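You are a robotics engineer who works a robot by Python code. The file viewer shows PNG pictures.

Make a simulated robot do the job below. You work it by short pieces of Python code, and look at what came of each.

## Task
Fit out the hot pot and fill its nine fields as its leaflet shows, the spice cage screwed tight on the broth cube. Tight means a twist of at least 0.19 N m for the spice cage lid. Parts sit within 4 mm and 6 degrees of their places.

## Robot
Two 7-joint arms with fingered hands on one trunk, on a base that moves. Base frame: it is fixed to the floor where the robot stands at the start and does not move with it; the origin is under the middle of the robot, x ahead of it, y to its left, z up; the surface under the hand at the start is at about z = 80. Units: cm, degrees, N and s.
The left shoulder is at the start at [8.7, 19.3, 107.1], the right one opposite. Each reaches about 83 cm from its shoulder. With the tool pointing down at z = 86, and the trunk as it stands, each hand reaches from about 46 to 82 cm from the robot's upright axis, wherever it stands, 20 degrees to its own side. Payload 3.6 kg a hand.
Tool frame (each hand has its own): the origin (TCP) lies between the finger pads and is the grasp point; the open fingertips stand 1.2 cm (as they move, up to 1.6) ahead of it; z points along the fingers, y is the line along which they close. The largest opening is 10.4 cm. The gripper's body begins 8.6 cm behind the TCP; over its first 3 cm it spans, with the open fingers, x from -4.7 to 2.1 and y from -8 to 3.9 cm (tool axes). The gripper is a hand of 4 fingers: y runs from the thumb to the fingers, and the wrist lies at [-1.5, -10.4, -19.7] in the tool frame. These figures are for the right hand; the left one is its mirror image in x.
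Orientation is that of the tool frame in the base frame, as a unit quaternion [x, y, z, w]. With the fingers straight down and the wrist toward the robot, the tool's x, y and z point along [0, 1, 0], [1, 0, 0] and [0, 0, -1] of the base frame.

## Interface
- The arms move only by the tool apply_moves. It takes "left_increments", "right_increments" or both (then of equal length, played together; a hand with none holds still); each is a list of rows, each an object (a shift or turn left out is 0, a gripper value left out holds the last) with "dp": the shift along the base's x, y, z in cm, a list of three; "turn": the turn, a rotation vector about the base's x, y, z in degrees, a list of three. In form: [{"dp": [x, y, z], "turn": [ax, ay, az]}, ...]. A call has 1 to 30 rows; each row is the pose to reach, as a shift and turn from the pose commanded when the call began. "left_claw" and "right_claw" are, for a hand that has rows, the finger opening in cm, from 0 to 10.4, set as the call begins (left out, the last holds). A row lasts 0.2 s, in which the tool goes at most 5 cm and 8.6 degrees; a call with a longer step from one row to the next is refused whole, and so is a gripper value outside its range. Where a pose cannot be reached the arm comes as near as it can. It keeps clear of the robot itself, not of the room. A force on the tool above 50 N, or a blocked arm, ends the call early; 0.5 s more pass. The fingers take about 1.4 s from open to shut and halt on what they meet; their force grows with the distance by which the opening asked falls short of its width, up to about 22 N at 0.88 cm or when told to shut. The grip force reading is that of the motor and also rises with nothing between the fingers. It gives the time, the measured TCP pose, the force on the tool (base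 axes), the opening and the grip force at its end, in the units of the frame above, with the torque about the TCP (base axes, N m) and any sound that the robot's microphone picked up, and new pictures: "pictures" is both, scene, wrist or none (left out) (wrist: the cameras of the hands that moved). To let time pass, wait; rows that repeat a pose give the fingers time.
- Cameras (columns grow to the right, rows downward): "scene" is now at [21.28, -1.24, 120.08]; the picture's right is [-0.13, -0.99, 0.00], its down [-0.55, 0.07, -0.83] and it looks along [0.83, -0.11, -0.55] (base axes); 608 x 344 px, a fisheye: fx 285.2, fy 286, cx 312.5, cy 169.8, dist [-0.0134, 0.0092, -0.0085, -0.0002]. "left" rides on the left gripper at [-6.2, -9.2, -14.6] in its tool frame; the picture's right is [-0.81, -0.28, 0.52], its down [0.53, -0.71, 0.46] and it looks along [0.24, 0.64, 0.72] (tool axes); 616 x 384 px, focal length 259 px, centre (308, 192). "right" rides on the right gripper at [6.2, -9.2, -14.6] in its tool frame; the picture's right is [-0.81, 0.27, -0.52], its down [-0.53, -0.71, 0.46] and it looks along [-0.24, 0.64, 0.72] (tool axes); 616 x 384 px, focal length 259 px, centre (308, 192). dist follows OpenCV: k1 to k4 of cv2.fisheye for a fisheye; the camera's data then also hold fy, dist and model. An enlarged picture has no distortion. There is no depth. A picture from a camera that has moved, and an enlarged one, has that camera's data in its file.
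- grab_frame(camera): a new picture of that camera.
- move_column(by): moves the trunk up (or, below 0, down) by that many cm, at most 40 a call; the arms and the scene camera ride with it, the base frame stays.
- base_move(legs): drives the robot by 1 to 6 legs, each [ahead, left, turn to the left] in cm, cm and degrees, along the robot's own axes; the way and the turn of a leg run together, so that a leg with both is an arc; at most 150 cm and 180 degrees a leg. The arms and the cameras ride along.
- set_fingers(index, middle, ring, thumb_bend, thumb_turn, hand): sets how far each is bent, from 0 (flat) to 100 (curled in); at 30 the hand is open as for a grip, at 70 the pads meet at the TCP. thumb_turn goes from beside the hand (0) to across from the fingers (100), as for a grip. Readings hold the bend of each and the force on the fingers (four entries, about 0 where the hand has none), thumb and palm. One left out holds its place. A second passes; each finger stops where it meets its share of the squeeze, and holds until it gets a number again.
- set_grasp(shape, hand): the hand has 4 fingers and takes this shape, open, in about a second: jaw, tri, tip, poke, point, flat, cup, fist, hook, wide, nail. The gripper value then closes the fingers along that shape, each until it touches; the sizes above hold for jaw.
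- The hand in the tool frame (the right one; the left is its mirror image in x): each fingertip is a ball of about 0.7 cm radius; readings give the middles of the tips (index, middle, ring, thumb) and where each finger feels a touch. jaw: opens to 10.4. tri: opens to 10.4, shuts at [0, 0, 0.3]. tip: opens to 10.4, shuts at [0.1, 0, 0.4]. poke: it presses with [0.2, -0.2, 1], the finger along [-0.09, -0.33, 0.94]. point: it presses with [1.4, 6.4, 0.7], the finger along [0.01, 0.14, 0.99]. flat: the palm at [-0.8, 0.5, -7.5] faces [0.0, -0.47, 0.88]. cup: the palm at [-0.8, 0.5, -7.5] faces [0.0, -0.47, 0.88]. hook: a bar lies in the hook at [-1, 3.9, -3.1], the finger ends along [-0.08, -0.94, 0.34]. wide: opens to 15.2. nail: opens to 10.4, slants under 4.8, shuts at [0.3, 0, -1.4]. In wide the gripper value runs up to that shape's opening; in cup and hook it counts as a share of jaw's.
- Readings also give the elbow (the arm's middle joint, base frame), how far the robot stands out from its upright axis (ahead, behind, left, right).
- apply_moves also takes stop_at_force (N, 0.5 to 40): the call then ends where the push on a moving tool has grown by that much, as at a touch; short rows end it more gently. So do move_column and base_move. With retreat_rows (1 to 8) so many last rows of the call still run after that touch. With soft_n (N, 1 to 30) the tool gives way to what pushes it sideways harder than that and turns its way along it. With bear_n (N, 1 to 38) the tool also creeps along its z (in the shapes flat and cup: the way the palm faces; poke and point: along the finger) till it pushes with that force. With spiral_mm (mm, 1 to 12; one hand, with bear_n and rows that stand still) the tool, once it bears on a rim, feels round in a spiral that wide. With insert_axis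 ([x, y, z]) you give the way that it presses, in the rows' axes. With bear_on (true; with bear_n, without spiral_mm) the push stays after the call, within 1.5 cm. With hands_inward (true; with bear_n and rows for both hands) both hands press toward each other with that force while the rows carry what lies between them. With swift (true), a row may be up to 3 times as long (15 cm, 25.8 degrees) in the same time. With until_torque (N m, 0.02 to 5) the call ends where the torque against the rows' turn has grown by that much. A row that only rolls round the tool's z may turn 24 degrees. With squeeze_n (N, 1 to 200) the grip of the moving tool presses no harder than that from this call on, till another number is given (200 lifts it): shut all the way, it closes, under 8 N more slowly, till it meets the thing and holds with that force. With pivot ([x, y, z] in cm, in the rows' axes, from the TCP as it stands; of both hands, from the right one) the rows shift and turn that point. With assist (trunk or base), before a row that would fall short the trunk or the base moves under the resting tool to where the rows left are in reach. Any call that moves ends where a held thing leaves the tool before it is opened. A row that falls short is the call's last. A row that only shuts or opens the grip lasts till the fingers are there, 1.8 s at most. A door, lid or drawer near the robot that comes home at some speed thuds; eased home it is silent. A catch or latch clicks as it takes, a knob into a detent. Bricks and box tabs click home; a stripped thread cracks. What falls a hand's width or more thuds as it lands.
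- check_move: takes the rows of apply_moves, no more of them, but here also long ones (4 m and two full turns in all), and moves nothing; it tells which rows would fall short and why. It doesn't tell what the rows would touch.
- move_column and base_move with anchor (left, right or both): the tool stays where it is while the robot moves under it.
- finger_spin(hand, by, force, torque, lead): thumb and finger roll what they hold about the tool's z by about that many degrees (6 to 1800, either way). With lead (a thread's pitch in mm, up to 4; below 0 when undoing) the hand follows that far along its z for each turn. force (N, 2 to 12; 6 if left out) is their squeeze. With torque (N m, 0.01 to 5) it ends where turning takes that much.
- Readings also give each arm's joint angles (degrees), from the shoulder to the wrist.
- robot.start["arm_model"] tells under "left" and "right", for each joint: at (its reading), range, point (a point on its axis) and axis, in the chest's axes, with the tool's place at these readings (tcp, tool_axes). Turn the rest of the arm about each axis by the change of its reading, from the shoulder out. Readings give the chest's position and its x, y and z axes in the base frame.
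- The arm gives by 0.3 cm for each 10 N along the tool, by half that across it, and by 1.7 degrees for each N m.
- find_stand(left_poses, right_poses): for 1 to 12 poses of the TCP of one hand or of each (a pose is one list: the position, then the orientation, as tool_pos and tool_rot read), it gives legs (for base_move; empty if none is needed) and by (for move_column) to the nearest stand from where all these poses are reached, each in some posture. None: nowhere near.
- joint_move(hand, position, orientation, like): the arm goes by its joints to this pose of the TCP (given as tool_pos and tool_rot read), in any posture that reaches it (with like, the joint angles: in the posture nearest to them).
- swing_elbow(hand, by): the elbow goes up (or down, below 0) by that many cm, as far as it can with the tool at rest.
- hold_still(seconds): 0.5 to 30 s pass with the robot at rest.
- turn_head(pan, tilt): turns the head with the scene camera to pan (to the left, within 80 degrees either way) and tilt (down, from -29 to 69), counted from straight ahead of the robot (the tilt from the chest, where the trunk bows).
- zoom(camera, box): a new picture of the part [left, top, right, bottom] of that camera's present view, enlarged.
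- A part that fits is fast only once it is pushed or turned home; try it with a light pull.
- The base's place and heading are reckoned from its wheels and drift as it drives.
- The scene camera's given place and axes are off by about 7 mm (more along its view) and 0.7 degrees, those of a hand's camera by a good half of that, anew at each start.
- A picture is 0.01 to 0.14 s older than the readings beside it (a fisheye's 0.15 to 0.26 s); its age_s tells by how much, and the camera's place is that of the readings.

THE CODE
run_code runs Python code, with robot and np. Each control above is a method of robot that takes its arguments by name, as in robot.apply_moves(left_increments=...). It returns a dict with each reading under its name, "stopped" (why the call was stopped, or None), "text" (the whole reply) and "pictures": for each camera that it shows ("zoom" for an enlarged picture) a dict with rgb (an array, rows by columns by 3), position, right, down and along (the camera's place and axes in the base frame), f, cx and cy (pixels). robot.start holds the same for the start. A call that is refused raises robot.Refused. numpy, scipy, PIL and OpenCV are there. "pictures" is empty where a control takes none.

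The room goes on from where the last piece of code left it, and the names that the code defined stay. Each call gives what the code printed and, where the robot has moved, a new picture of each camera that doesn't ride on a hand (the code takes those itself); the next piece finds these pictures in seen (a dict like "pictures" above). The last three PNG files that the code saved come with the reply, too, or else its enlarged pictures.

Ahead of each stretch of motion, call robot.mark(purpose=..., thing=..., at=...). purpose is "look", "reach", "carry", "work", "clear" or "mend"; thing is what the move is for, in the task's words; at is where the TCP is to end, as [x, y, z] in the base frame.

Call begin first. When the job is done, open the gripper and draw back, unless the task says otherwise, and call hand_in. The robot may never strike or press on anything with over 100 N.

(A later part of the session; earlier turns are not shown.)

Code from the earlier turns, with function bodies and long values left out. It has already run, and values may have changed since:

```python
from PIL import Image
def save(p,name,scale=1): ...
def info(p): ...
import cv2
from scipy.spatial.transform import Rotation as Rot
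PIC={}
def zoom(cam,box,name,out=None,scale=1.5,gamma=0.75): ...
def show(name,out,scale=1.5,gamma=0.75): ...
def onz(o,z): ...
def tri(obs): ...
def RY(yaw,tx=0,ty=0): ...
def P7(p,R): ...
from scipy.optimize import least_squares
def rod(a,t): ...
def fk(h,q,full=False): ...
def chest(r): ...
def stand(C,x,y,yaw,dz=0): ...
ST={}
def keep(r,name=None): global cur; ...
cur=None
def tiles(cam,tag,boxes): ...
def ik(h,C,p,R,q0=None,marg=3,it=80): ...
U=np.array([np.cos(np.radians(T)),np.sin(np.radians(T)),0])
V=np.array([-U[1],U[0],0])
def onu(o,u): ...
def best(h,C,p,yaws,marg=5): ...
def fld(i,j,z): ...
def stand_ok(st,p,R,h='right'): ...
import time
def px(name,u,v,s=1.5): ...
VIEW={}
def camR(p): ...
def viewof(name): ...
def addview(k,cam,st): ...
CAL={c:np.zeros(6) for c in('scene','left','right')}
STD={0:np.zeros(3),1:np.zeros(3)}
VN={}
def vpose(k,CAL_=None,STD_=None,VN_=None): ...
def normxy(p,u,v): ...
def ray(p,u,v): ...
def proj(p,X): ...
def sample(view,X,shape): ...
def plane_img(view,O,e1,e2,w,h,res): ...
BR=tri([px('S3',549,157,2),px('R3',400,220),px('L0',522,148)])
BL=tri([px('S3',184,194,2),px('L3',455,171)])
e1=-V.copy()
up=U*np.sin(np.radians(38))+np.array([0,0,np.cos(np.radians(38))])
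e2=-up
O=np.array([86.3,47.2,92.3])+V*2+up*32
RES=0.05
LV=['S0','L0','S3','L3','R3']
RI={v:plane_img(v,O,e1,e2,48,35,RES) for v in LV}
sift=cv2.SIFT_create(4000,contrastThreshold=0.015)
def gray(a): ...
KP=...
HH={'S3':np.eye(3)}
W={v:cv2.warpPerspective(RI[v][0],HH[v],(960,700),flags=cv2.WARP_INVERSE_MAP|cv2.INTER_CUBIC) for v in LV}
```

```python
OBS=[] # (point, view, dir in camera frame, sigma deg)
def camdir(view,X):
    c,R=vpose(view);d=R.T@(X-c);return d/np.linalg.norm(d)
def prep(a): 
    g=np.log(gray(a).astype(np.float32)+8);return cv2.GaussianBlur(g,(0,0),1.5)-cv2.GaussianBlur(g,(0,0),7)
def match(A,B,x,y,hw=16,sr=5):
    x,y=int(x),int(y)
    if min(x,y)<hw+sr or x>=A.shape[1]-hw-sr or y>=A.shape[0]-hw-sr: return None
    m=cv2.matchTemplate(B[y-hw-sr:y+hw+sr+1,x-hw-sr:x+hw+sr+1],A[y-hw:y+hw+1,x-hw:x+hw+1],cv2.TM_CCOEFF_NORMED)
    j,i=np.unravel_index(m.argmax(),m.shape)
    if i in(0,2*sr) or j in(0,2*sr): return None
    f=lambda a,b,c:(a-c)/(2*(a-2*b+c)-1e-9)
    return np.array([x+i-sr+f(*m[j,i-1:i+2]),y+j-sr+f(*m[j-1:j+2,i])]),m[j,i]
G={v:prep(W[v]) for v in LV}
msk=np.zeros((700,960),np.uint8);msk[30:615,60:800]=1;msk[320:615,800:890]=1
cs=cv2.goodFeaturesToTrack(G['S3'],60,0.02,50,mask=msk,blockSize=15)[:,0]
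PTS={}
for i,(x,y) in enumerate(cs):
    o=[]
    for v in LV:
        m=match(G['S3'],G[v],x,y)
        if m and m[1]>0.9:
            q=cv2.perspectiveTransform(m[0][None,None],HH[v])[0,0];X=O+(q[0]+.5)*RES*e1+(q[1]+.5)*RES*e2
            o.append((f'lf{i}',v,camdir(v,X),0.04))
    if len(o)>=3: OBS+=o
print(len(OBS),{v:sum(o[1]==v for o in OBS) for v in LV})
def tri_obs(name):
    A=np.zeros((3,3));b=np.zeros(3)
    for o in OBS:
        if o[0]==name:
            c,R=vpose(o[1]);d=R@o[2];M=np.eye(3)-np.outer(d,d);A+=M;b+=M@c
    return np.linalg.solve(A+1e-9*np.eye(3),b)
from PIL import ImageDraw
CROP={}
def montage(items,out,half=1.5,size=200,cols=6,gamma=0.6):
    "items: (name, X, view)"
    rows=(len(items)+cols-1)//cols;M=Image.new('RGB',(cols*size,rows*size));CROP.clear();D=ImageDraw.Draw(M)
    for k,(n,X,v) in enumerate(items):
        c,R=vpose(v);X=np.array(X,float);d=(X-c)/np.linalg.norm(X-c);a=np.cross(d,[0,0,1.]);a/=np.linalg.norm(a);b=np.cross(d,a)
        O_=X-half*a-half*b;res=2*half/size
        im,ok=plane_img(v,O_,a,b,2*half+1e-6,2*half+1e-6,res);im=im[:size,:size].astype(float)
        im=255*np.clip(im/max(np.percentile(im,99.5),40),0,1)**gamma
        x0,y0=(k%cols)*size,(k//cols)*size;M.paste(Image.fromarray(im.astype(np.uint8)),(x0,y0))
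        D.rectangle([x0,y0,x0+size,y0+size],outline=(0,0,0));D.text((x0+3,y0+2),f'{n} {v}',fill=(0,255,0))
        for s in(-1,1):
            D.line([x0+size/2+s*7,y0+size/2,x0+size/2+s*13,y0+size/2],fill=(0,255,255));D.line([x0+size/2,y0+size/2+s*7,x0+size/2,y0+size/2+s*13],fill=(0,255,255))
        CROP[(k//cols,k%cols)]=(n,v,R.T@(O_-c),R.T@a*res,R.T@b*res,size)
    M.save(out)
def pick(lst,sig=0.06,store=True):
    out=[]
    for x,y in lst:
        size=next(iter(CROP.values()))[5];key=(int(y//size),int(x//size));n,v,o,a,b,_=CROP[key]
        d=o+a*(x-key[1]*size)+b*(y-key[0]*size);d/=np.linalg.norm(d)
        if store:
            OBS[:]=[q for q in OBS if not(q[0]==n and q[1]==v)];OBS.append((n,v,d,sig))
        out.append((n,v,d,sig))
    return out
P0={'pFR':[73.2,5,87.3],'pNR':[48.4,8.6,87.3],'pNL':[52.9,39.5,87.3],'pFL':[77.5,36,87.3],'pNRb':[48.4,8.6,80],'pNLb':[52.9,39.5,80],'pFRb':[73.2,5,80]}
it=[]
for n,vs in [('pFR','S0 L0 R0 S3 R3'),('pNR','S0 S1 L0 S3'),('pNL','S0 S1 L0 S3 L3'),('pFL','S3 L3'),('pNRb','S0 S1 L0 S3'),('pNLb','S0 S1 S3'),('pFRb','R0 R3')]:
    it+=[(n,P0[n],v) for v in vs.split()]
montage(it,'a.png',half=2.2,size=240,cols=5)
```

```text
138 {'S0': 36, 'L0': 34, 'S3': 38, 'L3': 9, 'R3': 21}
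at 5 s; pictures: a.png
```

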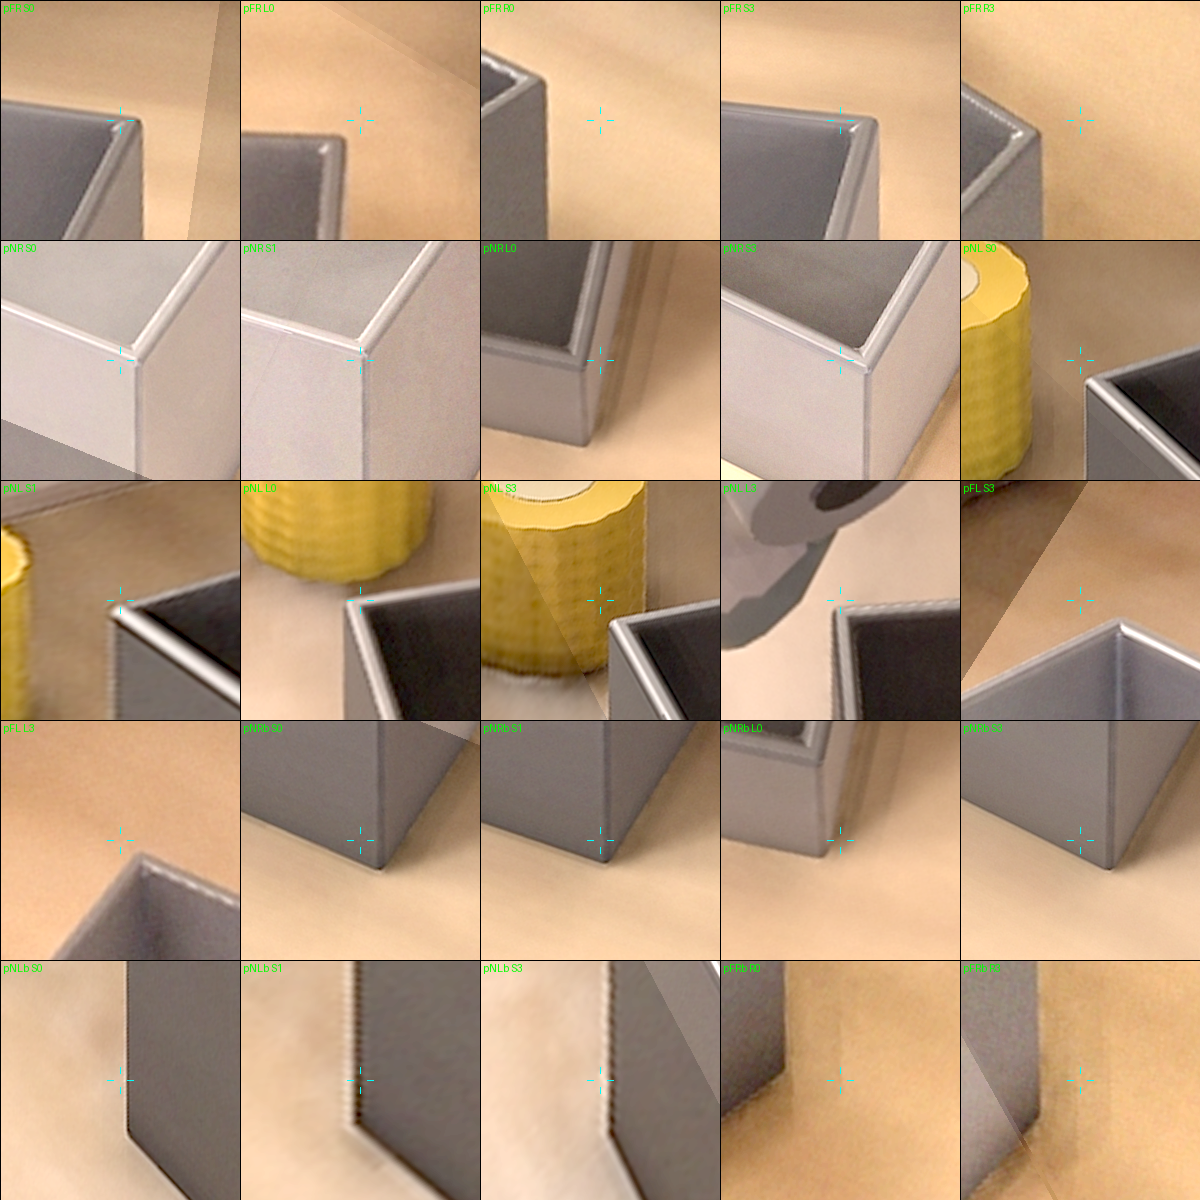

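```python
pick([(142,119),(347,136),(546,79),(878,119),(1042,132),
(138,362),(366,356),(586,365),(868,371),(1086,380),
(108,607),(345,601),(609,622),(833,609),(1121,619),
(139,852),(381,870),(607,864),(824,857),(1112,871),
(127,1136),(356,1127),(610,1135),(785,1071),(1040,1115)])
P1={'d1F':[70.6,-17.3,87.3],'d2F':[70.2,-20.3,87.3],'d3F':[78.3,-26.1,87.3],'d1N':[47.6,-14.4,87.3],'d2N':[47.2,-17.4,87.3],'d3N':[49.4,-22.3,87.3],'d1Nb':[47.6,-14.4,81],'d2Nb':[47.2,-17.4,81],'d3Nb':[49.4,-22.3,81]}
it=[]
for n,vs in [('d1F','S0 L0 R0 S3'),('d2F','S0 L0 R0 S3 R3'),('d3F','S0 L0 R0 S3 R3'),('d1N','S0 S1 R0 S3'),('d2N','S0 S1 R0 S3'),('d1Nb','S0 S1 R0 S3'),('d3Nb','S0 S1 R0 S3')]:
    it+=[(n,P1[n],v) for v in vs.split()]
montage(it,'a.png',half=2.2,size=240,cols=5)
```

```text
at 5 s; pictures: a.png
```

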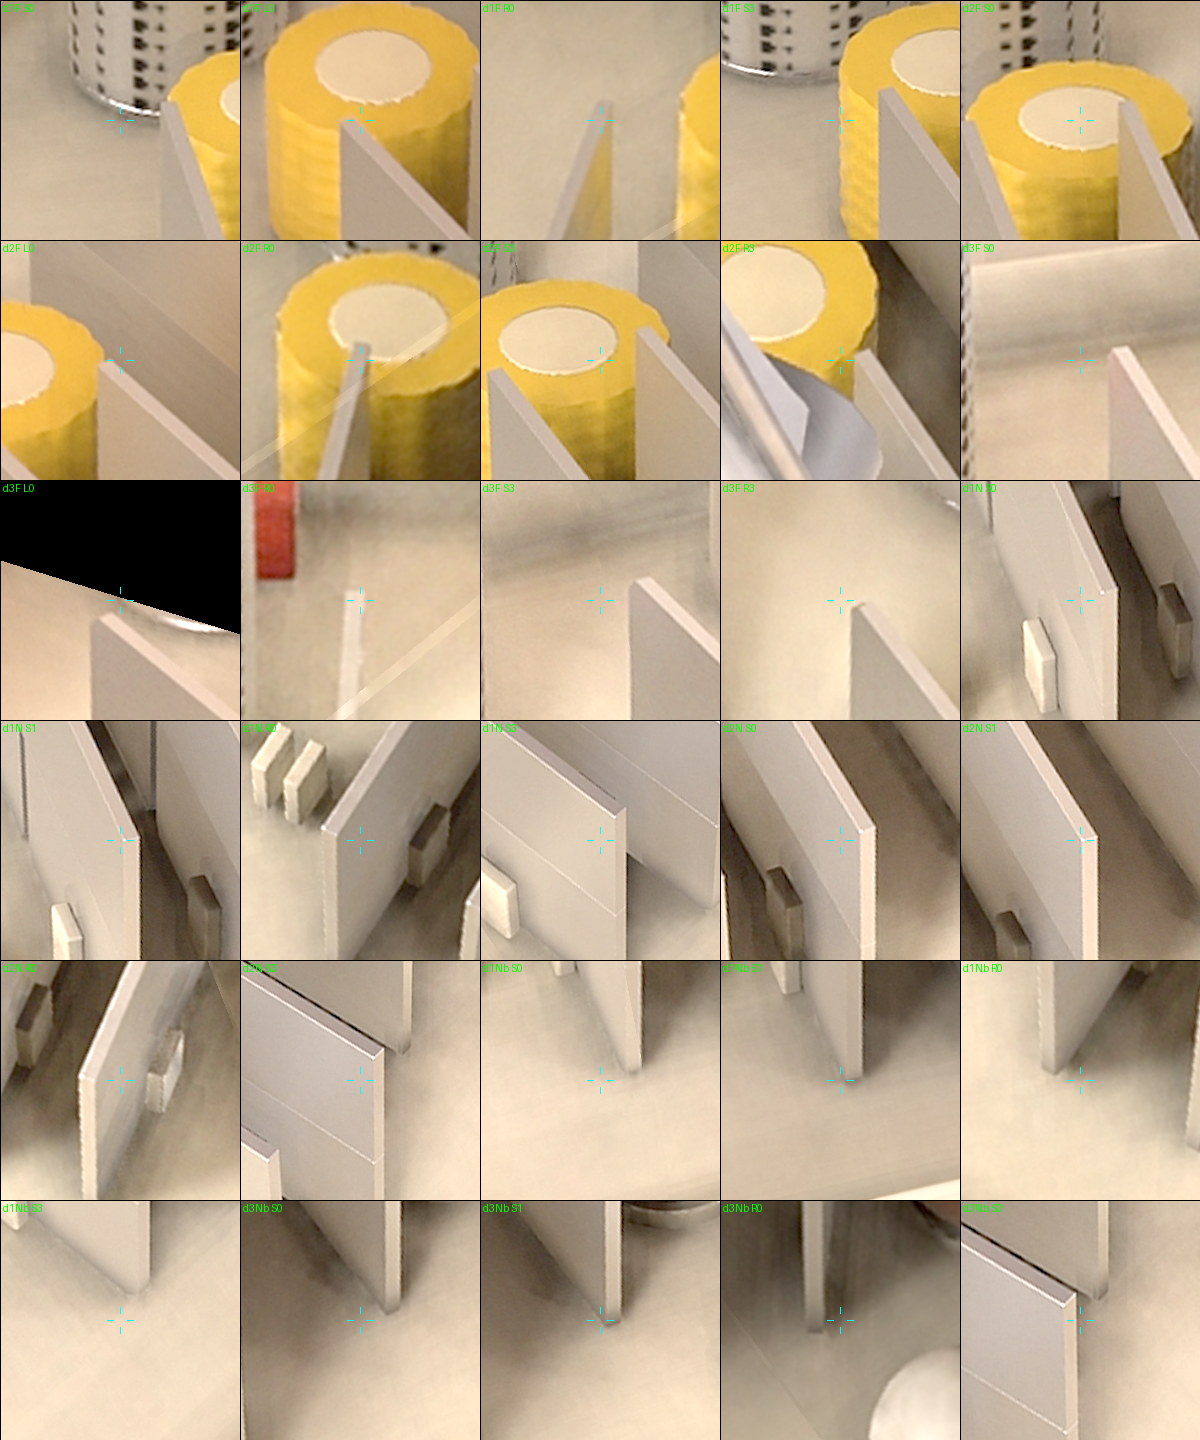

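```python
pick([(168,101),(346,123),(606,102),(887,89),(1125,102),
(105,363),(362,343),(644,328),(863,353),(1122,348),
(107,616),(356,592),(644,579),(863,605),(1109,591),
(131,837),(331,830),(619,811),(867,829),(1089,838),
(88,1077),(377,1052)])
def lfres(P):
    L=np.array([v for k,v in P.items() if k.startswith('lf')]);L=L-L.mean(0);n=np.linalg.svd(L,full_matrices=False)[2][2];n*=np.sign(n[2]);return list(L@n/0.03)
def cons(P):
    r=[];z=[P[k][2] for k in('pFR','pNR','pNL','pFL')];r+=list((np.array(z)-np.mean(z))/0.03)
    z=[P[k][2] for k in('pNRb','pNLb','pFRb')];r+=list((np.array(z)-np.mean(z))/0.04)
    for k in('pNR','pNL','pFR'): r+=list((P[k]-P[k+'b'])[:2]/0.04)
    r+=list((P['pFR']+P['pNL']-P['pNR']-P['pFL'])[:2]/0.04);a=P['pFR']-P['pNR'];b=P['pNL']-P['pNR'];r.append(a@b/np.linalg.norm(b)/0.04)
    z=[P[k][2] for k in('d1F','d2F','d3F','d1N','d2N')];r+=list((np.array(z)-np.mean(z))/0.04)
    return r
EXTRA=[]
def BA(verbose=True,vn=(0.03,0.03),vns=(0.04,0.06)):
    names=sorted({o[0] for o in OBS});views=sorted({o[1] for o in OBS});ni={n:i for i,n in enumerate(names)};vi={v:i for i,v in enumerate(views)}
    for n in names:
        if n not in PTS: PTS[n]=tri_obs(n)
    cams=['scene','left','right'];sts=[s for s in STD if s!=REFST]
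    x0=np.r_[np.concatenate([CAL[c] for c in cams]),np.concatenate([STD[s] for s in sts]),np.concatenate([VN.get(v,np.zeros(6)) for v in views]),np.concatenate([PTS[n] for n in names])]
    oi=np.array([ni[o[0]] for o in OBS]);ov=np.array([vi[o[1]] for o in OBS]);od=np.array([o[2] for o in OBS]);osg=np.radians([o[3] for o in OBS])
    a1=np.cross(od,[0,1,0]);a1/=np.linalg.norm(a1,axis=1)[:,None];a2=np.cross(od,a1)
    n0=18+3*len(sts);n1=n0+6*len(views)
    def unpack(x):
        c={k:x[6*i:6*i+6] for i,k in enumerate(cams)};s={REFST:np.zeros(3),**{k:x[18+3*i:21+3*i] for i,k in enumerate(sts)}}
        return c,s,{v:x[n0+6*i:n0+6*i+6] for i,v in enumerate(views)},x[n1:].reshape(-1,3)
    cache={}
    def res(x):
        c,s,w,X=unpack(x);key=x[:n1].tobytes()
        if key not in cache:
            if len(cache)>3: cache.clear()
            ps=[vpose(v,c,s,w) for v in views];cache[key]=(np.array([p[0] for p in ps]),np.array([p[1] for p in ps]))
        cc,RR=cache[key];d=np.einsum('nji,nj->ni',RR[ov],X[oi]-cc[ov]);d/=np.linalg.norm(d,axis=1)[:,None]
        e=np.r_[(d*a1).sum(1)/osg,(d*a2).sum(1)/osg];e=e/(1+(e/3)**2)**.25
        P=dict(zip(names,X));r=[e,cons(P),lfres(P),c['scene']/[.5,.5,.8,.5,.5,.5],c['left']/[.3,.3,.45,.3,.3,.3],c['right']/[.3,.3,.45,.3,.3,.3]]
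        r+=[s[k]/[.5,.5,.5] for k in sts]+[w[v]/np.repeat(vns if VIEW[v]['cam']=='scene' else vn,3) for v in views]
        r+=[f(P,c,s,w) for f in EXTRA]
        return np.concatenate(r)
    s=least_squares(res,x0,method='lm',max_nfev=20*len(x0))
    c,st,w,X=unpack(s.x);CAL.update(c);STD.update(st);VN.update(w);PTS.update(zip(names,X))
    sd=np.sqrt(np.diag(np.linalg.pinv(s.jac.T@s.jac)));N=len(OBS);e=np.hypot(s.fun[:N],s.fun[N:2*N])
    if verbose:
        print('cost',round(s.cost,1),'n',len(s.fun)-len(x0))
        for i,k in enumerate(cams): print(k,CAL[k],'+-',sd[6*i:6*i+6])
        print(STD);print('big',[(OBS[i][0],OBS[i][1],round(e[i],1)) for i in np.where(e>2.5)[0]])
        print('VN',{v:round(float(np.abs(VN[v]).max()),2) for v in views})
        for n in names:
            if not n.startswith('lf'): print(n,PTS[n],'+-',sd[n1+3*ni[n]:n1+3*ni[n]+3])
REFST=1
t0=time.time();BA();print(time.time()-t0)
```

```text
cost 16.6 n 279
scene [-0.23  0.21 -0.06  0.21 -0.28  0.49] +- [0.14 0.12 0.14 0.1  0.11 0.1 ]
left [ 0.18 -0.04 -0.63  0.16 -0.13  0.01] +- [0.17 0.16 0.23 0.12 0.1  0.11]
right [ 0.27  0.16  0.38 -0.13  0.09 -0.31] +- [0.21 0.15 0.21 0.12 0.16 0.11]
{0: array([ 0.09,  0.11, -0.34]), 1: array([0., 0., 0.])}
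big []
VN {'L0': 0.01, 'L3': 0.01, 'R0': 0.02, 'R3': 0.02, 'S0': 0.02, 'S1': 0.02, 'S3': 0.02}
d1F [ 70.96 -18.16  87.17] +- [0.39 0.26 0.36]
d1N [ 47.59 -14.6   87.18] +- [0.2  0.22 0.36]
d2F [ 70.49 -21.14  87.18] +- [0.38 0.29 0.36]
d2N [ 47.14 -17.56  87.18] +- [0.2  0.24 0.36]
d3F [ 78.39 -26.83  87.16] +- [0.46 0.34 0.36]
pFL [76.92 35.04 88.11] +- [0.44 0.32 0.36]
pFR [72.36  4.7  88.11] +- [0.4  0.16 0.36]
pFRb [72.35  4.71 80.21] +- [0.4  0.16 0.43]
pNL [52.55 38.75 88.12] +- [0.24 0.33 0.36]
pNLb [52.56 38.73 80.21] +- [0.24 0.34 0.43]
pNR [47.99  8.4  88.12] +- [0.19 0.15 0.36]
pNRb [47.99  8.4  80.22] +- [0.2  0.15 0.43]
2.5881381034851074
at 5 s; pictures: none, as the robot has not moved
```

```python
T=-8.6;U=np.array([np.cos(np.radians(T)),np.sin(np.radians(T)),0]);V=np.array([-U[1],U[0],0]);Z=np.array([0,0,1.])
def uvz(X): X=np.array(X);return np.array([X@U,X@V,X[2]])
def xyz(u,v,z): return U*u+V*v+Z*z
for k in PTS:
    if not k.startswith('lf'): print(k,uvz(PTS[k]))
def ortho(view,O,e1,e2,w,h,res,gamma=0.6,grid=None):
    im,ok=plane_img(view,O,e1,e2,w,h,res);im=im.astype(float);im=(255*np.clip(im/np.percentile(im[ok],99.7),0,1)**gamma).astype(np.uint8)
    return im
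v3=uvz(PTS['d3F'])[1]
ims=[ortho(v,xyz(49,v3+0.15,91),U,-Z,36,12,0.03) for v in('S3','L0','R3')]
Image.fromarray(np.vstack(ims)).save('a.png')
ims=[ortho(v,xyz(46,uvz(PTS['d1F'])[1]+0.15,91),U,-Z,36,12,0.03) for v in('S3','L0')]
Image.fromarray(np.vstack(ims)).save('b.png')
```

```text
d1F [72.88 -7.34 87.17]
d1N [49.24 -7.32 87.18]
d2F [ 72.86 -10.36  87.18]
d2N [ 49.23 -10.31  87.18]
d3F [ 81.52 -14.81  87.16]
pFL [70.82 46.14 88.11]
pFR [70.84 15.47 88.11]
pFRb [70.84 15.47 80.21]
pNL [46.16 46.17 88.12]
pNLb [46.17 46.16 80.21]
pNR [46.2  15.48 88.12]
pNRb [46.19 15.48 80.22]
at 5 s; pictures: a.png, b.png
```

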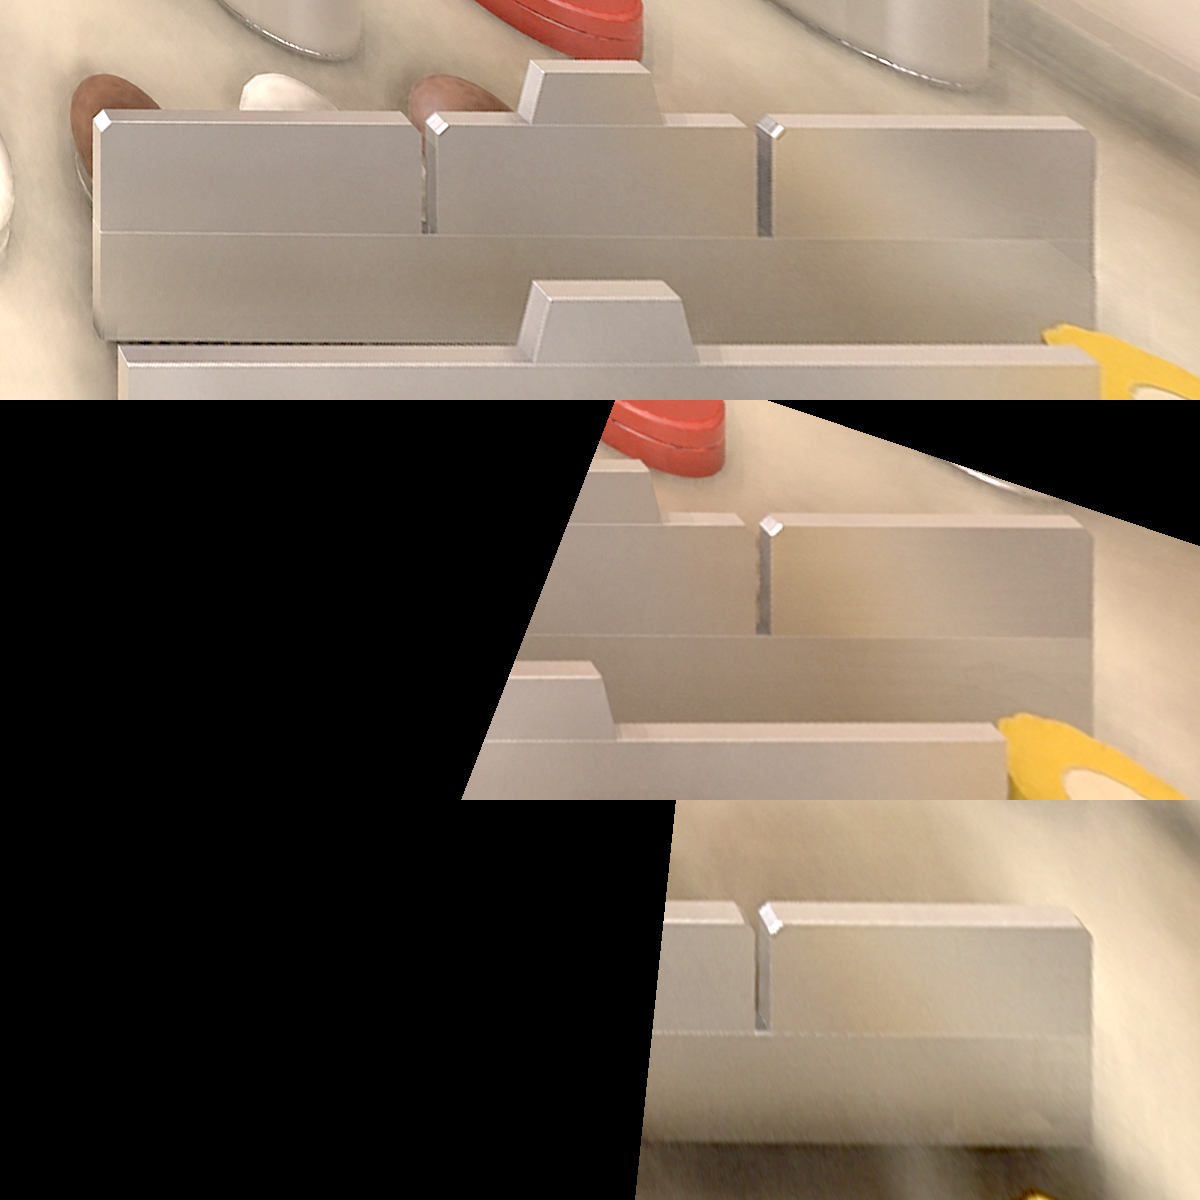

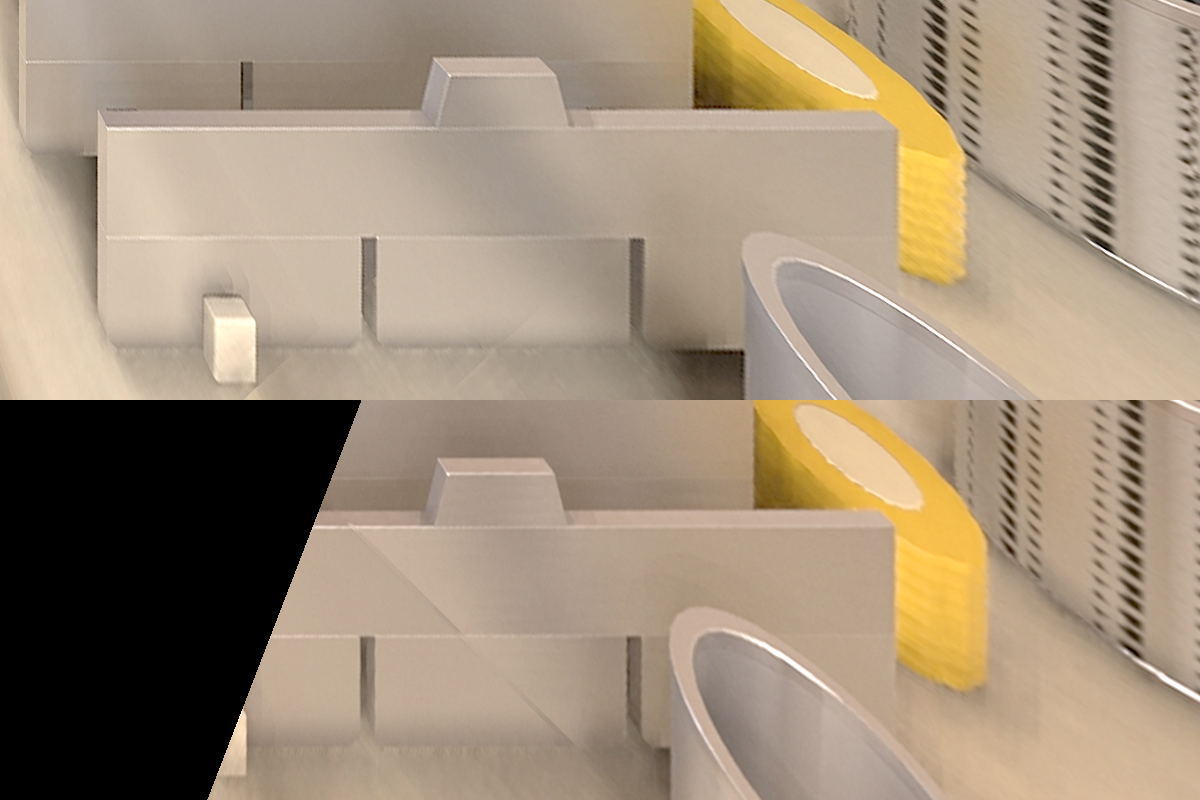

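```python
from scipy.spatial.transform import Slerp
def pose(h): return np.array(cur[h+'_tool_pos'],float),Rot.from_quat(cur[h+'_tool_rot'])
def plan(h,wps,v=3.5,w=7.0,blend=4.0,ease=True,start=None):
    "wps: [(pos,Rot)]; returns absolute poses, one per row, along a path with rounded corners"
    p0,r0=start or pose(h);P=[p0]+[np.array(a,float) for a,b in wps];Rs=[r0]+[b for a,b in wps]
    ds=[];dp=[];dr=[]
    for i in range(len(wps)):
        L=max(np.linalg.norm(P[i+1]-P[i]),np.degrees((Rs[i+1]*Rs[i].inv()).magnitude())*v/w,1e-3);n=max(2,int(L/0.05));t=np.linspace(0,1,n,endpoint=False)
        dp.append(P[i]+t[:,None]*(P[i+1]-P[i]));dr.append(Slerp([0,1],Rot.concatenate([Rs[i],Rs[i+1]]))(t).as_quat())
    dp=np.vstack(dp+[P[-1][None]]);dq=np.vstack(dr+[Rs[-1].as_quat()[None]])
    for i in range(1,len(dq)):
        if dq[i]@dq[i-1]<0: dq[i]*=-1
    N=len(dp);k=min(int(blend/0.05/2),N//2-1)
    if len(wps)>1 and k>0:
        def sm(A):
            c=np.vstack([A[:1]*0,np.cumsum(A,0)]);i=np.arange(N);kk=np.minimum(k,np.minimum(i,N-1-i));return (c[i+kk+1]-c[i-kk])/(2*kk+1)[:,None]
        dp=sm(dp);dq=sm(dq)
    RR=Rot.from_quat(dq);st=np.maximum(np.linalg.norm(np.diff(dp,axis=0),axis=1)/v,np.degrees((RR[1:]*RR[:-1].inv()).magnitude())/w);S=np.r_[0,np.cumsum(st)]
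    n=max(1,int(np.ceil(S[-1]+(1.6 if ease and S[-1]>1 else 0))))
    wt=np.ones(n)
    if ease and n>=3:
        wt[0]=.5;wt[-1]=.3;wt[-2]=min(wt[-2],.7)
    s=np.cumsum(wt)/wt.sum()*S[-1];f=np.interp(s,S,np.arange(N))
    return [(np.array([np.interp(x,np.arange(N),dp[:,j]) for j in range(3)]),Rot.from_quat([np.interp(x,np.arange(N),dq[:,j]) for j in range(4)])) for x in f]
def rows(h,ps,base=None):
    p0,r0=base or pose(h)
    return [dict(dp=[round(float(x),3) for x in p-p0],turn=[round(float(x),3) for x in (R*r0.inv()).as_rotvec(degrees=True)]) for p,R in ps]
def yawof(R): y=R.apply([0,1,0]);return np.degrees(np.arctan2(y[1],y[0]))
def status(h):
    p,R=pose(h);z=R.apply([0,0,1])
    print(f"t={cur['t']} {h} uvz={uvz(p)} yaw-T={yawof(R)-T:.2f} ztilt(u,v)={np.degrees([z@U,z@V])} F={cur[h+'_ft_force']} Tq={cur[h+'_torque']} gap={cur[h+'_finger_gap']} grip={cur[h+'_grasp_force']} ff={cur[h+'_finger forces']} stopped={cur['stopped']}")
    print('   tips',cur[h+'_fingertips'],'q',cur[h+'_joint angles'],'elbow',uvz(cur[h+'_elbow']),'trunk',cur['trunk travel left (down, up)'])
    known=('t:','left_','right_','trunk travel','robot x','stands out','chest ','head pan')
    ex=[l for l in cur['text'].split('\n') if not l.startswith(known) or 'touch' in l or 'mean' in l]
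    if ex: print('   >>',ex)
def check(h,ps):
    t=robot.check_move(**{h+'_increments':rows(h,ps)})['text'];return t.startswith('every row is in reach'),t
def go(h,wps,claw=None,v=3.5,w=7.0,blend=4.0,ease=True,hold=0,force=False,quiet=False,**kw):
    ps=plan(h,wps,v,w,blend,ease);ps+=[ps[-1]]*hold
    assert len(ps)<=30,len(ps)
    ok,t=check(h,ps)
    if not ok and not force: raise Exception(t)
    if claw is not None: kw[h+'_claw']=float(claw)
    r=keep(robot.apply_moves(**{h+'_increments':rows(h,ps)},**kw))
    if not quiet: status(h)
    return r
NV=[10]
def snap(cam,Xs=None,half=None,tag=None):
    "new view of a camera, with enlargements round the 3D points Xs"
    NV[0]+=1;k=tag or cam[0].upper()+str(NV[0]);PIC[k]=robot.grab_frame(camera=cam)['pictures'][cam];addview(k,cam,1);ST[k]=cur
    if Xs is not None: more(k,Xs,half)
    return k
def more(k,Xs,half=None):
    cam=VIEW[k]['cam'];h,w=PIC[k]['rgb'].shape[:2];hw,hh=(45,45) if cam=='scene' else (64,40)
    if half: hw,hh=hw*half,hh*half
    for X in Xs:
        u,v=proj(PIC[k],np.array(X,float))[0]
        if not(-5<u<w+5 and -5<v<h+5): continue
        u=np.clip(u,hw,w-hw);v=np.clip(v,hh,h-hh);n=f'{k}_{len(PIC)}'
        p=robot.zoom(camera=cam,box=[float(u-hw),float(v-hh),float(u+hw),float(v+hh)])['pictures']['zoom']
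        assert np.allclose(p['position'],PIC[k]['position'],atol=0.06),(p['position'],PIC[k]['position'])
        p['view']=k;PIC[n]=p
def alltiles(k):
    cam=VIEW[k]['cam']
    bx=[[x,y,x+110,y+110] for y in (0,100,200) for x in (30,120,210,300,390,470)] if cam=='scene' else [[x,y,x+170,y+106] for y in (0,93,186,278) for x in (0,149,298,446)]
    for i,b in enumerate(bx):
        p=robot.zoom(camera=cam,box=[float(x) for x in b])['pictures']['zoom'];p['view']=k;PIC[f'{k}_t{i}']=p
robot.mark(purpose='reach',thing='long divider',at=list(map(float,xyz(66.9,-14.8,86.6))))
keep(robot.set_grasp(shape='tri',hand='right'));status('right')
ps=plan('right',[(xyz(66.9,-14.8,94),RY(T+90))]);print(len(ps),check('right',ps))
```

```text
t=5.6 right uvz=[ 63.94   1.5  106.82] yaw-T=33.51 ztilt(u,v)=[0. 0.] F=[-1.0, -0.5, -0.2] Tq=[-0.02, -0.02, 0.02] gap=10.2 grip=0.0 ff=[0.0, 0.0, 0.0, 0.0, 0.1, 0.0] stopped=None
   tips [[0.99, 5.83, 0.26], [-0.82, 5.93, 0.41], [-2.42, -0.73, -5.14], [-0.01, -5.9, 0.17]] q [107.2, 66.8, -20.6, 131.4, 86.7, -115.2, 51.7] elbow [ 59.89 -24.98 105.95] trunk [-30.0, 23.6]
10 (True, 'every row is in reach\nright fingertips at the last pose, as now bent (base frame): [[63.9, -18.8, 93.8], [65.7, -19.0, 93.7], [66.2, -25.7, 99.1], [63.0, -30.5, 93.8]]')
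at 6 s; pictures: scene
```

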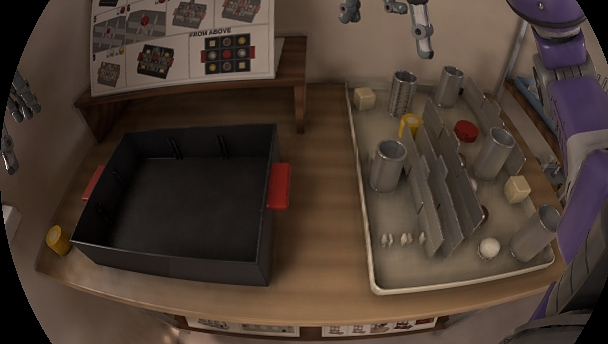

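```python
go('right',[(xyz(66.9,-14.8,94),RY(T+90))],claw=2.4)
kR=snap('right');alltiles(kR);kS=snap('scene');alltiles(kS);print(kR,kS);show(kR,'a.png',2)
tab=xyz(66.9,-14.8,88.8)
montage([('tab',tab+Z*3,kR),('tab',tab+Z*3,kS)],'b.png',half=9,size=640,cols=2)
```

```text
t=8.0 right uvz=[ 66.97 -14.91  94.01] yaw-T=90.00 ztilt(u,v)=[-0.12  0.11] F=[0.6, 0.1, -0.5] Tq=[0.0, -0.02, -0.02] gap=2.45 grip=0.2 ff=[0.1, 0.1, 0.0, 0.0, 0.0, 0.0] stopped=None
   tips [[0.9, 1.92, 0.47], [-0.91, 1.98, 0.42], [-2.45, -0.73, -5.46], [-0.03, -2.15, 0.32]] q [102.9, 112.5, -63.9, 109.8, 131.6, -73.6, -61.0] elbow [ 42.79 -38.49 111.91] trunk [-30.0, 23.6]
   >> ["right joints allow a turn about the tool's z of: [230.0, -60.0]"]
R11 S12
at 8 s; pictures: scene, a.png, b.png
```

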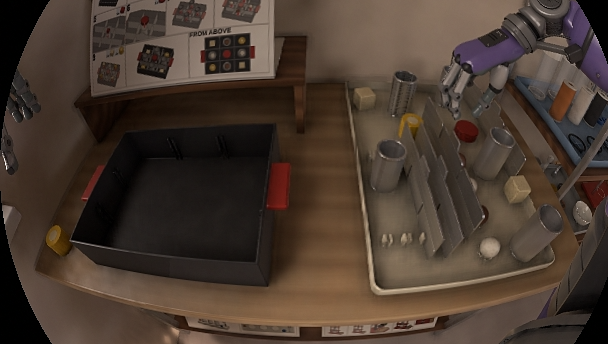

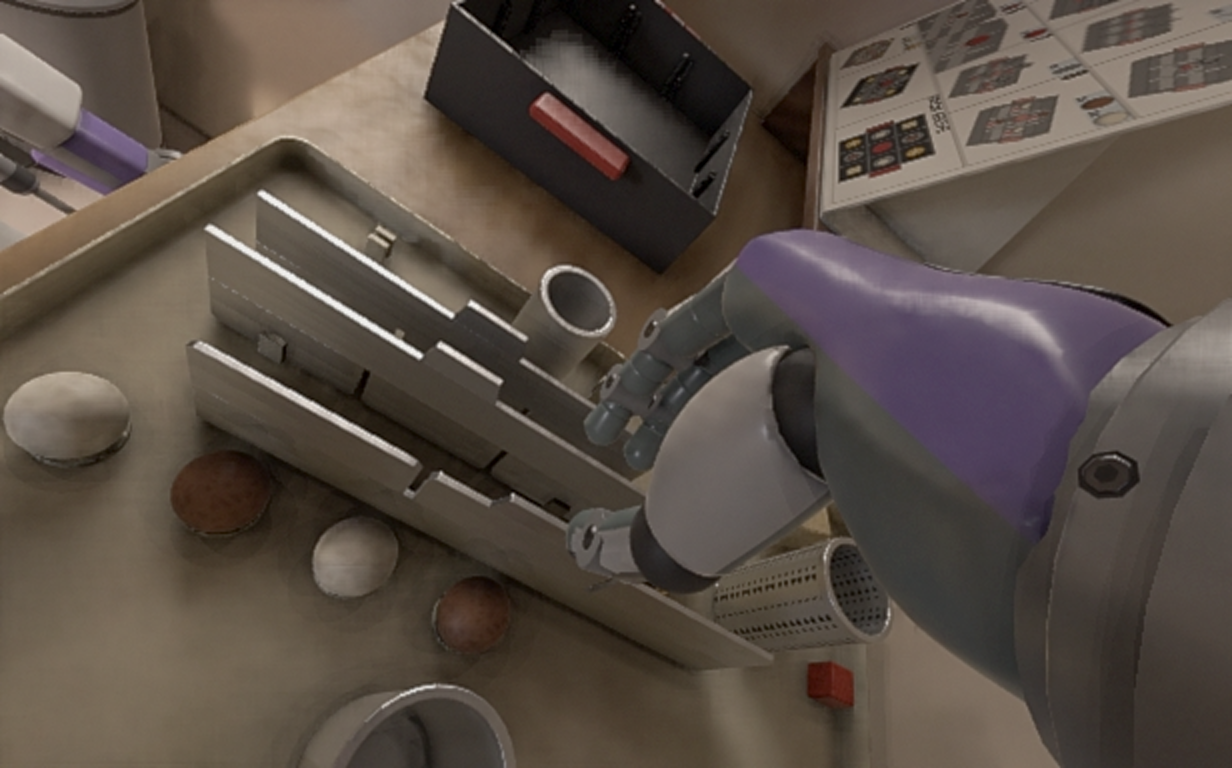

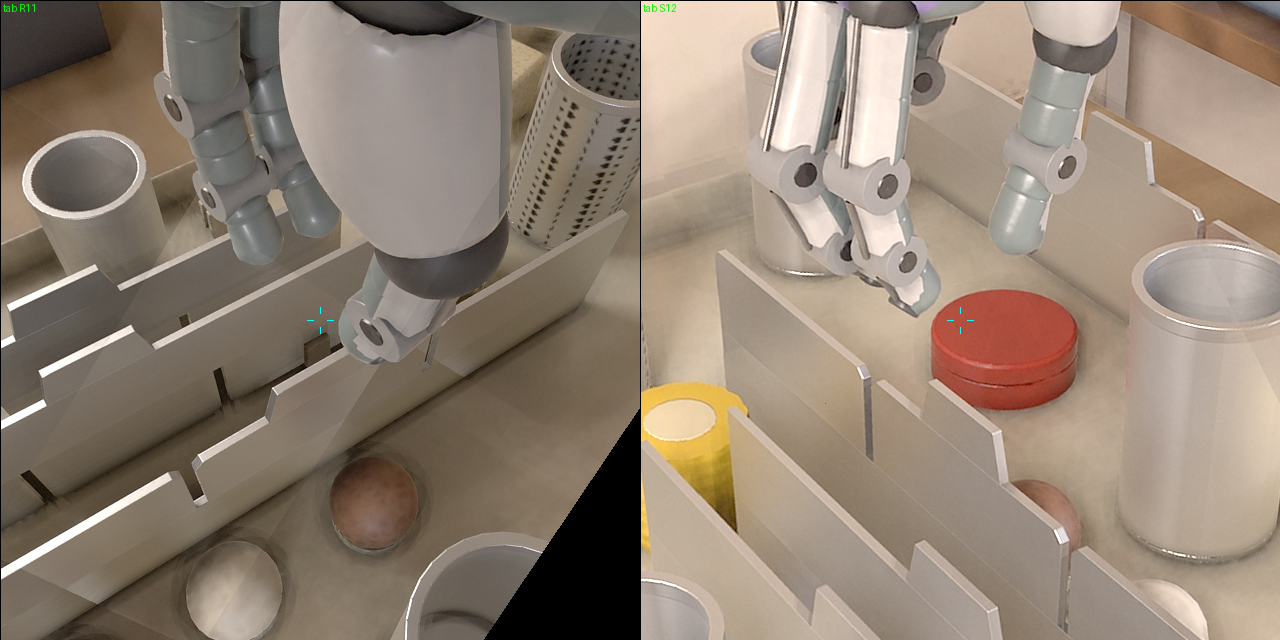

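```python
def leaf_plane():
    L=np.array([v for k,v in PTS.items() if k.startswith('lf')]);m=L.mean(0);n=np.linalg.svd(L-m)[2][2];n*=np.sign(n[2])
    a=-V-(-V@n)*n;a/=np.linalg.norm(a);b=np.cross(a,n);b*=-np.sign(b[2]);return m-24*a-17*b,a,b
def leaf_add(view,ref='S3',thr=0.85,sig=0.05):
    O,a,b=leaf_plane();A,oka=plane_img(ref,O,a,b,48,35,RES);B,okb=plane_img(view,O,a,b,48,35,RES);A=prep(A);B=prep(B);n=0;sh=[]
    OBS[:]=[o for o in OBS if not(o[1]==view and o[0].startswith('lf'))]
    for o in [o for o in OBS if o[1]==ref and o[0].startswith('lf')]:
        c,R=vpose(ref);d=R@o[2];nn=np.cross(a,b);X=c+d*((O-c)@nn)/(d@nn);x=(X-O)@a/RES-.5;y=(X-O)@b/RES-.5
        m=match(A,B,x,y,hw=20,sr=14)
        if m and m[1]>thr and okb[int(y)-20:int(y)+20,int(x)-20:int(x)+20].all():
            s=m[0]-[int(x),int(y)];OBS.append((o[0],view,camdir(view,X+s[0]*RES*a+s[1]*RES*b),sig));n+=1;sh.append(s*RES)
    print(view,'leaflet pts',n,np.mean(sh,0) if n else '')
leaf_add('R11',thr=0.75);leaf_add('S12')
P1={'d3N':xyz(52.36,-14.8,87.18),'d3tN':xyz(65.3,-14.8,88.8),'d3tF':xyz(68.55,-14.8,88.8),'d1tN':xyz(59.45,-7.33,88.8),'d2tN':xyz(59.45,-10.33,88.8)}
it=[(n,PTS[n],'R11') for n in('pFR','pNR','pNL','pFL','pNRb','pFRb','d1N','d2N','d3F')]
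it+=[(n,PTS[n],'S12') for n in('pNL','pNR','d1N')]
for n,vs in[('d3N','S0 S1 R0 S3 R11'),('d3tN','S0 S3 R11'),('d1tN','S0 L0 S3 R11')]: it+=[(n,P1[n],v) for v in vs.split()]
montage(it,'a.png',half=1.3,size=200,cols=6)
```

```text
R11 leaflet pts 29 [-0.06 -0.01]
S12 leaflet pts 36 [ 0.02 -0.05]
at 8 s; pictures: a.png
```

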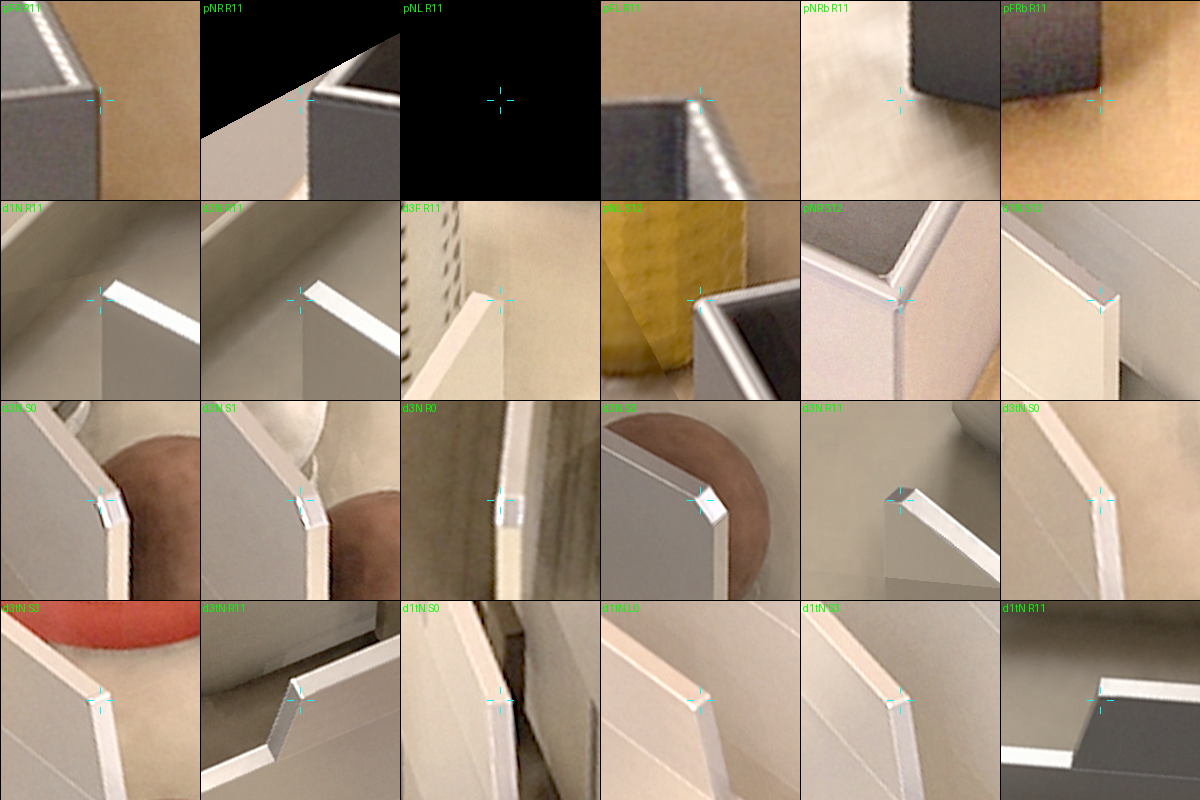

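```python
pick([(98,89),(309,93),(699,98),(910,91),(1101,87),(109,287),(311,287),(482,295),(695,301),(899,304),(1111,302),
(110,492),(309,493),(511,495),(703,491),(908,496),(1103,499),(101,697),(297,688),(502,701),(702,700),(901,700),(1100,687)])
BA()
for k in PTS:
    if not k.startswith('lf'): print(k,uvz(PTS[k]))
```

```text
cost 24.3 n 446
scene [-0.35  0.23 -0.1   0.18 -0.29  0.47] +- [0.1  0.1  0.1  0.08 0.09 0.08]
left [ 0.11  0.06 -0.66  0.14 -0.14  0.  ] +- [0.1  0.1  0.12 0.1  0.08 0.09]
right [ 0.13  0.13  0.31 -0.08  0.07 -0.32] +- [0.09 0.09 0.11 0.09 0.07 0.08]
{0: array([ 0.06,  0.12, -0.36]), 1: array([0., 0., 0.])}
big []
VN {'L0': 0.01, 'L3': 0.01, 'R0': 0.02, 'R11': 0.01, 'R3': 0.02, 'S0': 0.01, 'S1': 0.02, 'S12': 0.05, 'S3': 0.06}
d1F [ 70.78 -17.99  87.26] +- [0.08 0.06 0.15]
d1N [ 47.45 -14.44  87.27] +- [0.06 0.06 0.15]
d1tN [ 57.53 -16.    88.87] +- [0.06 0.06 0.15]
d2F [ 70.32 -20.96  87.26] +- [0.07 0.06 0.15]
d2N [ 47.01 -17.4   87.27] +- [0.07 0.06 0.15]
d3F [ 78.18 -26.63  87.26] +- [0.07 0.06 0.16]
d3N [ 49.47 -22.45  87.29] +- [0.07 0.06 0.15]
d3tN [ 62.24 -24.28  88.86] +- [0.06 0.06 0.16]
pFL [76.74 35.1  88.18] +- [0.11 0.12 0.15]
pFR [72.2   4.82 88.19] +- [0.07 0.06 0.15]
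pFRb [72.2   4.82 80.32] +- [0.07 0.07 0.16]
pNL [52.42 38.79 88.19] +- [0.1  0.13 0.15]
pNLb [52.43 38.78 80.3 ] +- [0.11 0.14 0.16]
pNR [47.88  8.5  88.19] +- [0.07 0.08 0.15]
pNRb [47.87  8.51 80.31] +- [0.07 0.08 0.16]
d1F [72.67 -7.2  87.26]
d1N [49.08 -7.19 87.27]
d2F [ 72.67 -10.21  87.26]
d2N [ 49.08 -10.17  87.27]
d3F [ 81.28 -14.64  87.26]
pFL [70.63 46.18 88.18]
pFR [70.66 15.56 88.19]
pFRb [70.67 15.56 80.32]
pNL [46.03 46.2  88.19]
pNLb [46.04 46.18 80.3 ]
pNR [46.07 15.57 88.19]
pNRb [46.06 15.57 80.31]
d1tN [59.27 -7.21 88.87]
d3N [ 52.27 -14.8   87.29]
d3tN [ 65.17 -14.7   88.86]
at 8 s; pictures: none, as the robot has not moved
```

```python
def grip(h,claw,n=1,**kw):
    r=keep(robot.apply_moves(**{h+'_increments':[dict(dp=[0,0,0])]*n,h+'_claw':float(claw)},**kw));status(h);return r
go('right',[(xyz(66.78,-14.67,87.2),RY(T+90.3))],v=2.2)
grip('right',0)
k1=snap('right',[xyz(52.3,-14.8,85),xyz(60,-14.8,85),xyz(66.8,-14.7,87)]);k2=snap('scene',[xyz(52.3,-14.8,85),xyz(81,-14.7,87),xyz(66.8,-14.7,87)])
montage([('tab',xyz(66.8,-14.7,88),k1),('tab',xyz(66.8,-14.7,88),k2)],'b.png',half=5,size=500,cols=2)
montage([(n,PTS[n],k) for n,k in[('d3N',k1),('d3N',k2),('d3F',k2),('d3tN',k1),('d3tN',k2)]],'a.png',half=1.3,size=200,cols=5)
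```

```text
t=9.4 right uvz=[ 66.52 -14.65  87.21] yaw-T=90.34 ztilt(u,v)=[0.23 0.02] F=[0.3, 0.4, 0.0] Tq=[-0.01, -0.03, -0.04] gap=2.45 grip=0.1 ff=[0.0, 0.0, 0.0, 0.0, 0.0, 0.1] stopped=None
   tips [[0.9, 1.92, 0.47], [-0.91, 1.98, 0.42], [-2.45, -0.73, -5.46], [-0.03, -2.15, 0.32]] q [100.6, 112.6, -74.8, 112.5, 130.0, -62.2, -67.9] elbow [ 42.76 -38.78 111.52] trunk [-30.0, 23.6]
   >> ["right joints allow a turn about the tool's z of: [50.0, -90.0]"]
t=11.3 right uvz=[ 66.54 -14.64  87.2 ] yaw-T=90.22 ztilt(u,v)=[0.34 0.03] F=[0.0, -0.5, 0.4] Tq=[-0.02, -0.07, 0.0] gap=0.0 grip=21.7 ff=[13.1, 9.6, 0.1, 0.0, 22.7, 0.1] stopped=None
   tips [[1.29, 0.25, 0.42], [-1.05, 0.26, 0.32], [-2.5, -0.69, -6.06], [0.2, -0.9, 0.16]] q [100.6, 112.6, -74.9, 112.5, 129.9, -62.1, -68.0] elbow [ 42.76 -38.78 111.52] trunk [-30.0, 23.6]
   >> ['left_mean force: [-0.02, -0.06, -0.09]', 'right_mean force: [-0.19, 0.07, -0.04]', 'right_touch: [[1.39, -0.06, 0.26], [-1.2, -0.03, 0.23], -, [0.19, -0.4, 0.29]]', "right joints allow a turn about the tool's z of: [50.0, -90.0]"]
at 11 s; pictures: scene, b.png, a.png
```

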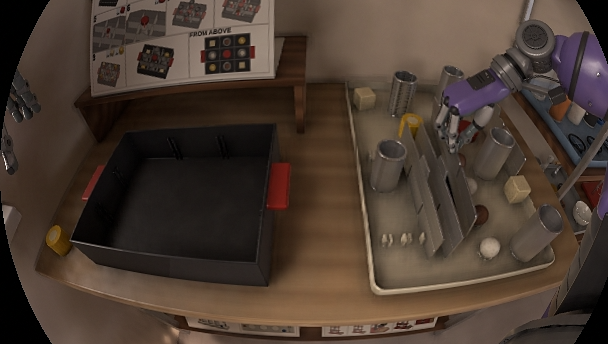

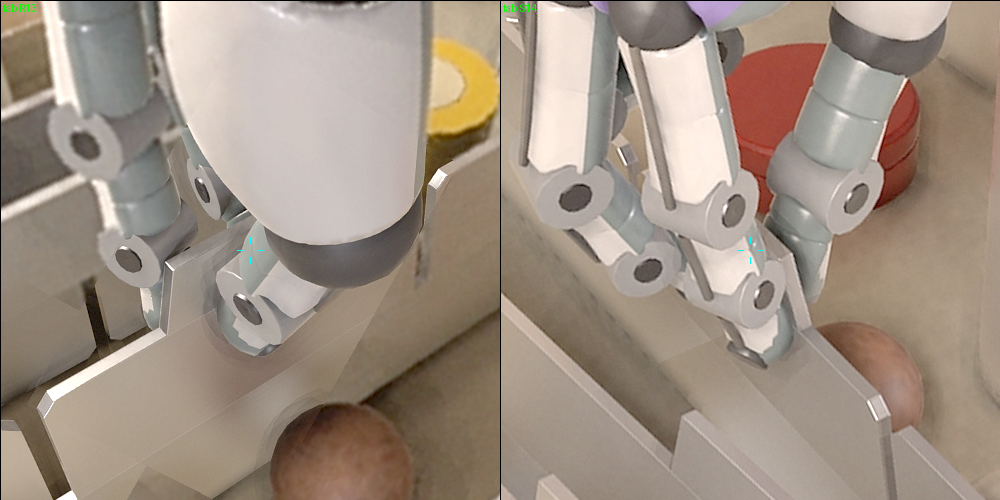

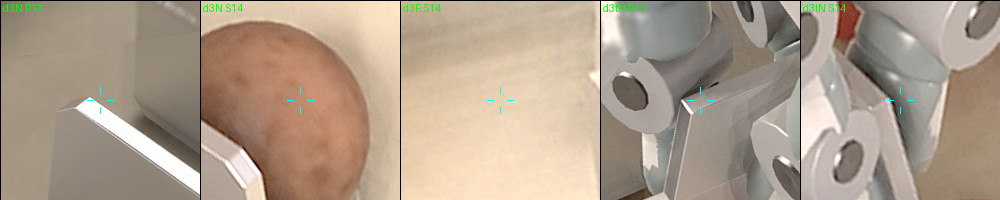

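```python
print(k1,k2)
more(k1,[xyz(75,-14.7,85),xyz(82,-14.7,85),xyz(53,-14,81)]);more(k2,[xyz(58,-14,83),xyz(75,-14,83)])
montage([('d',xyz(64,-14.7,85),k1),('d',xyz(64,-14.7,85),k2)],'b.png',half=15,size=800,cols=2)
```

```text
R13 S14
at 11 s; pictures: b.png
```

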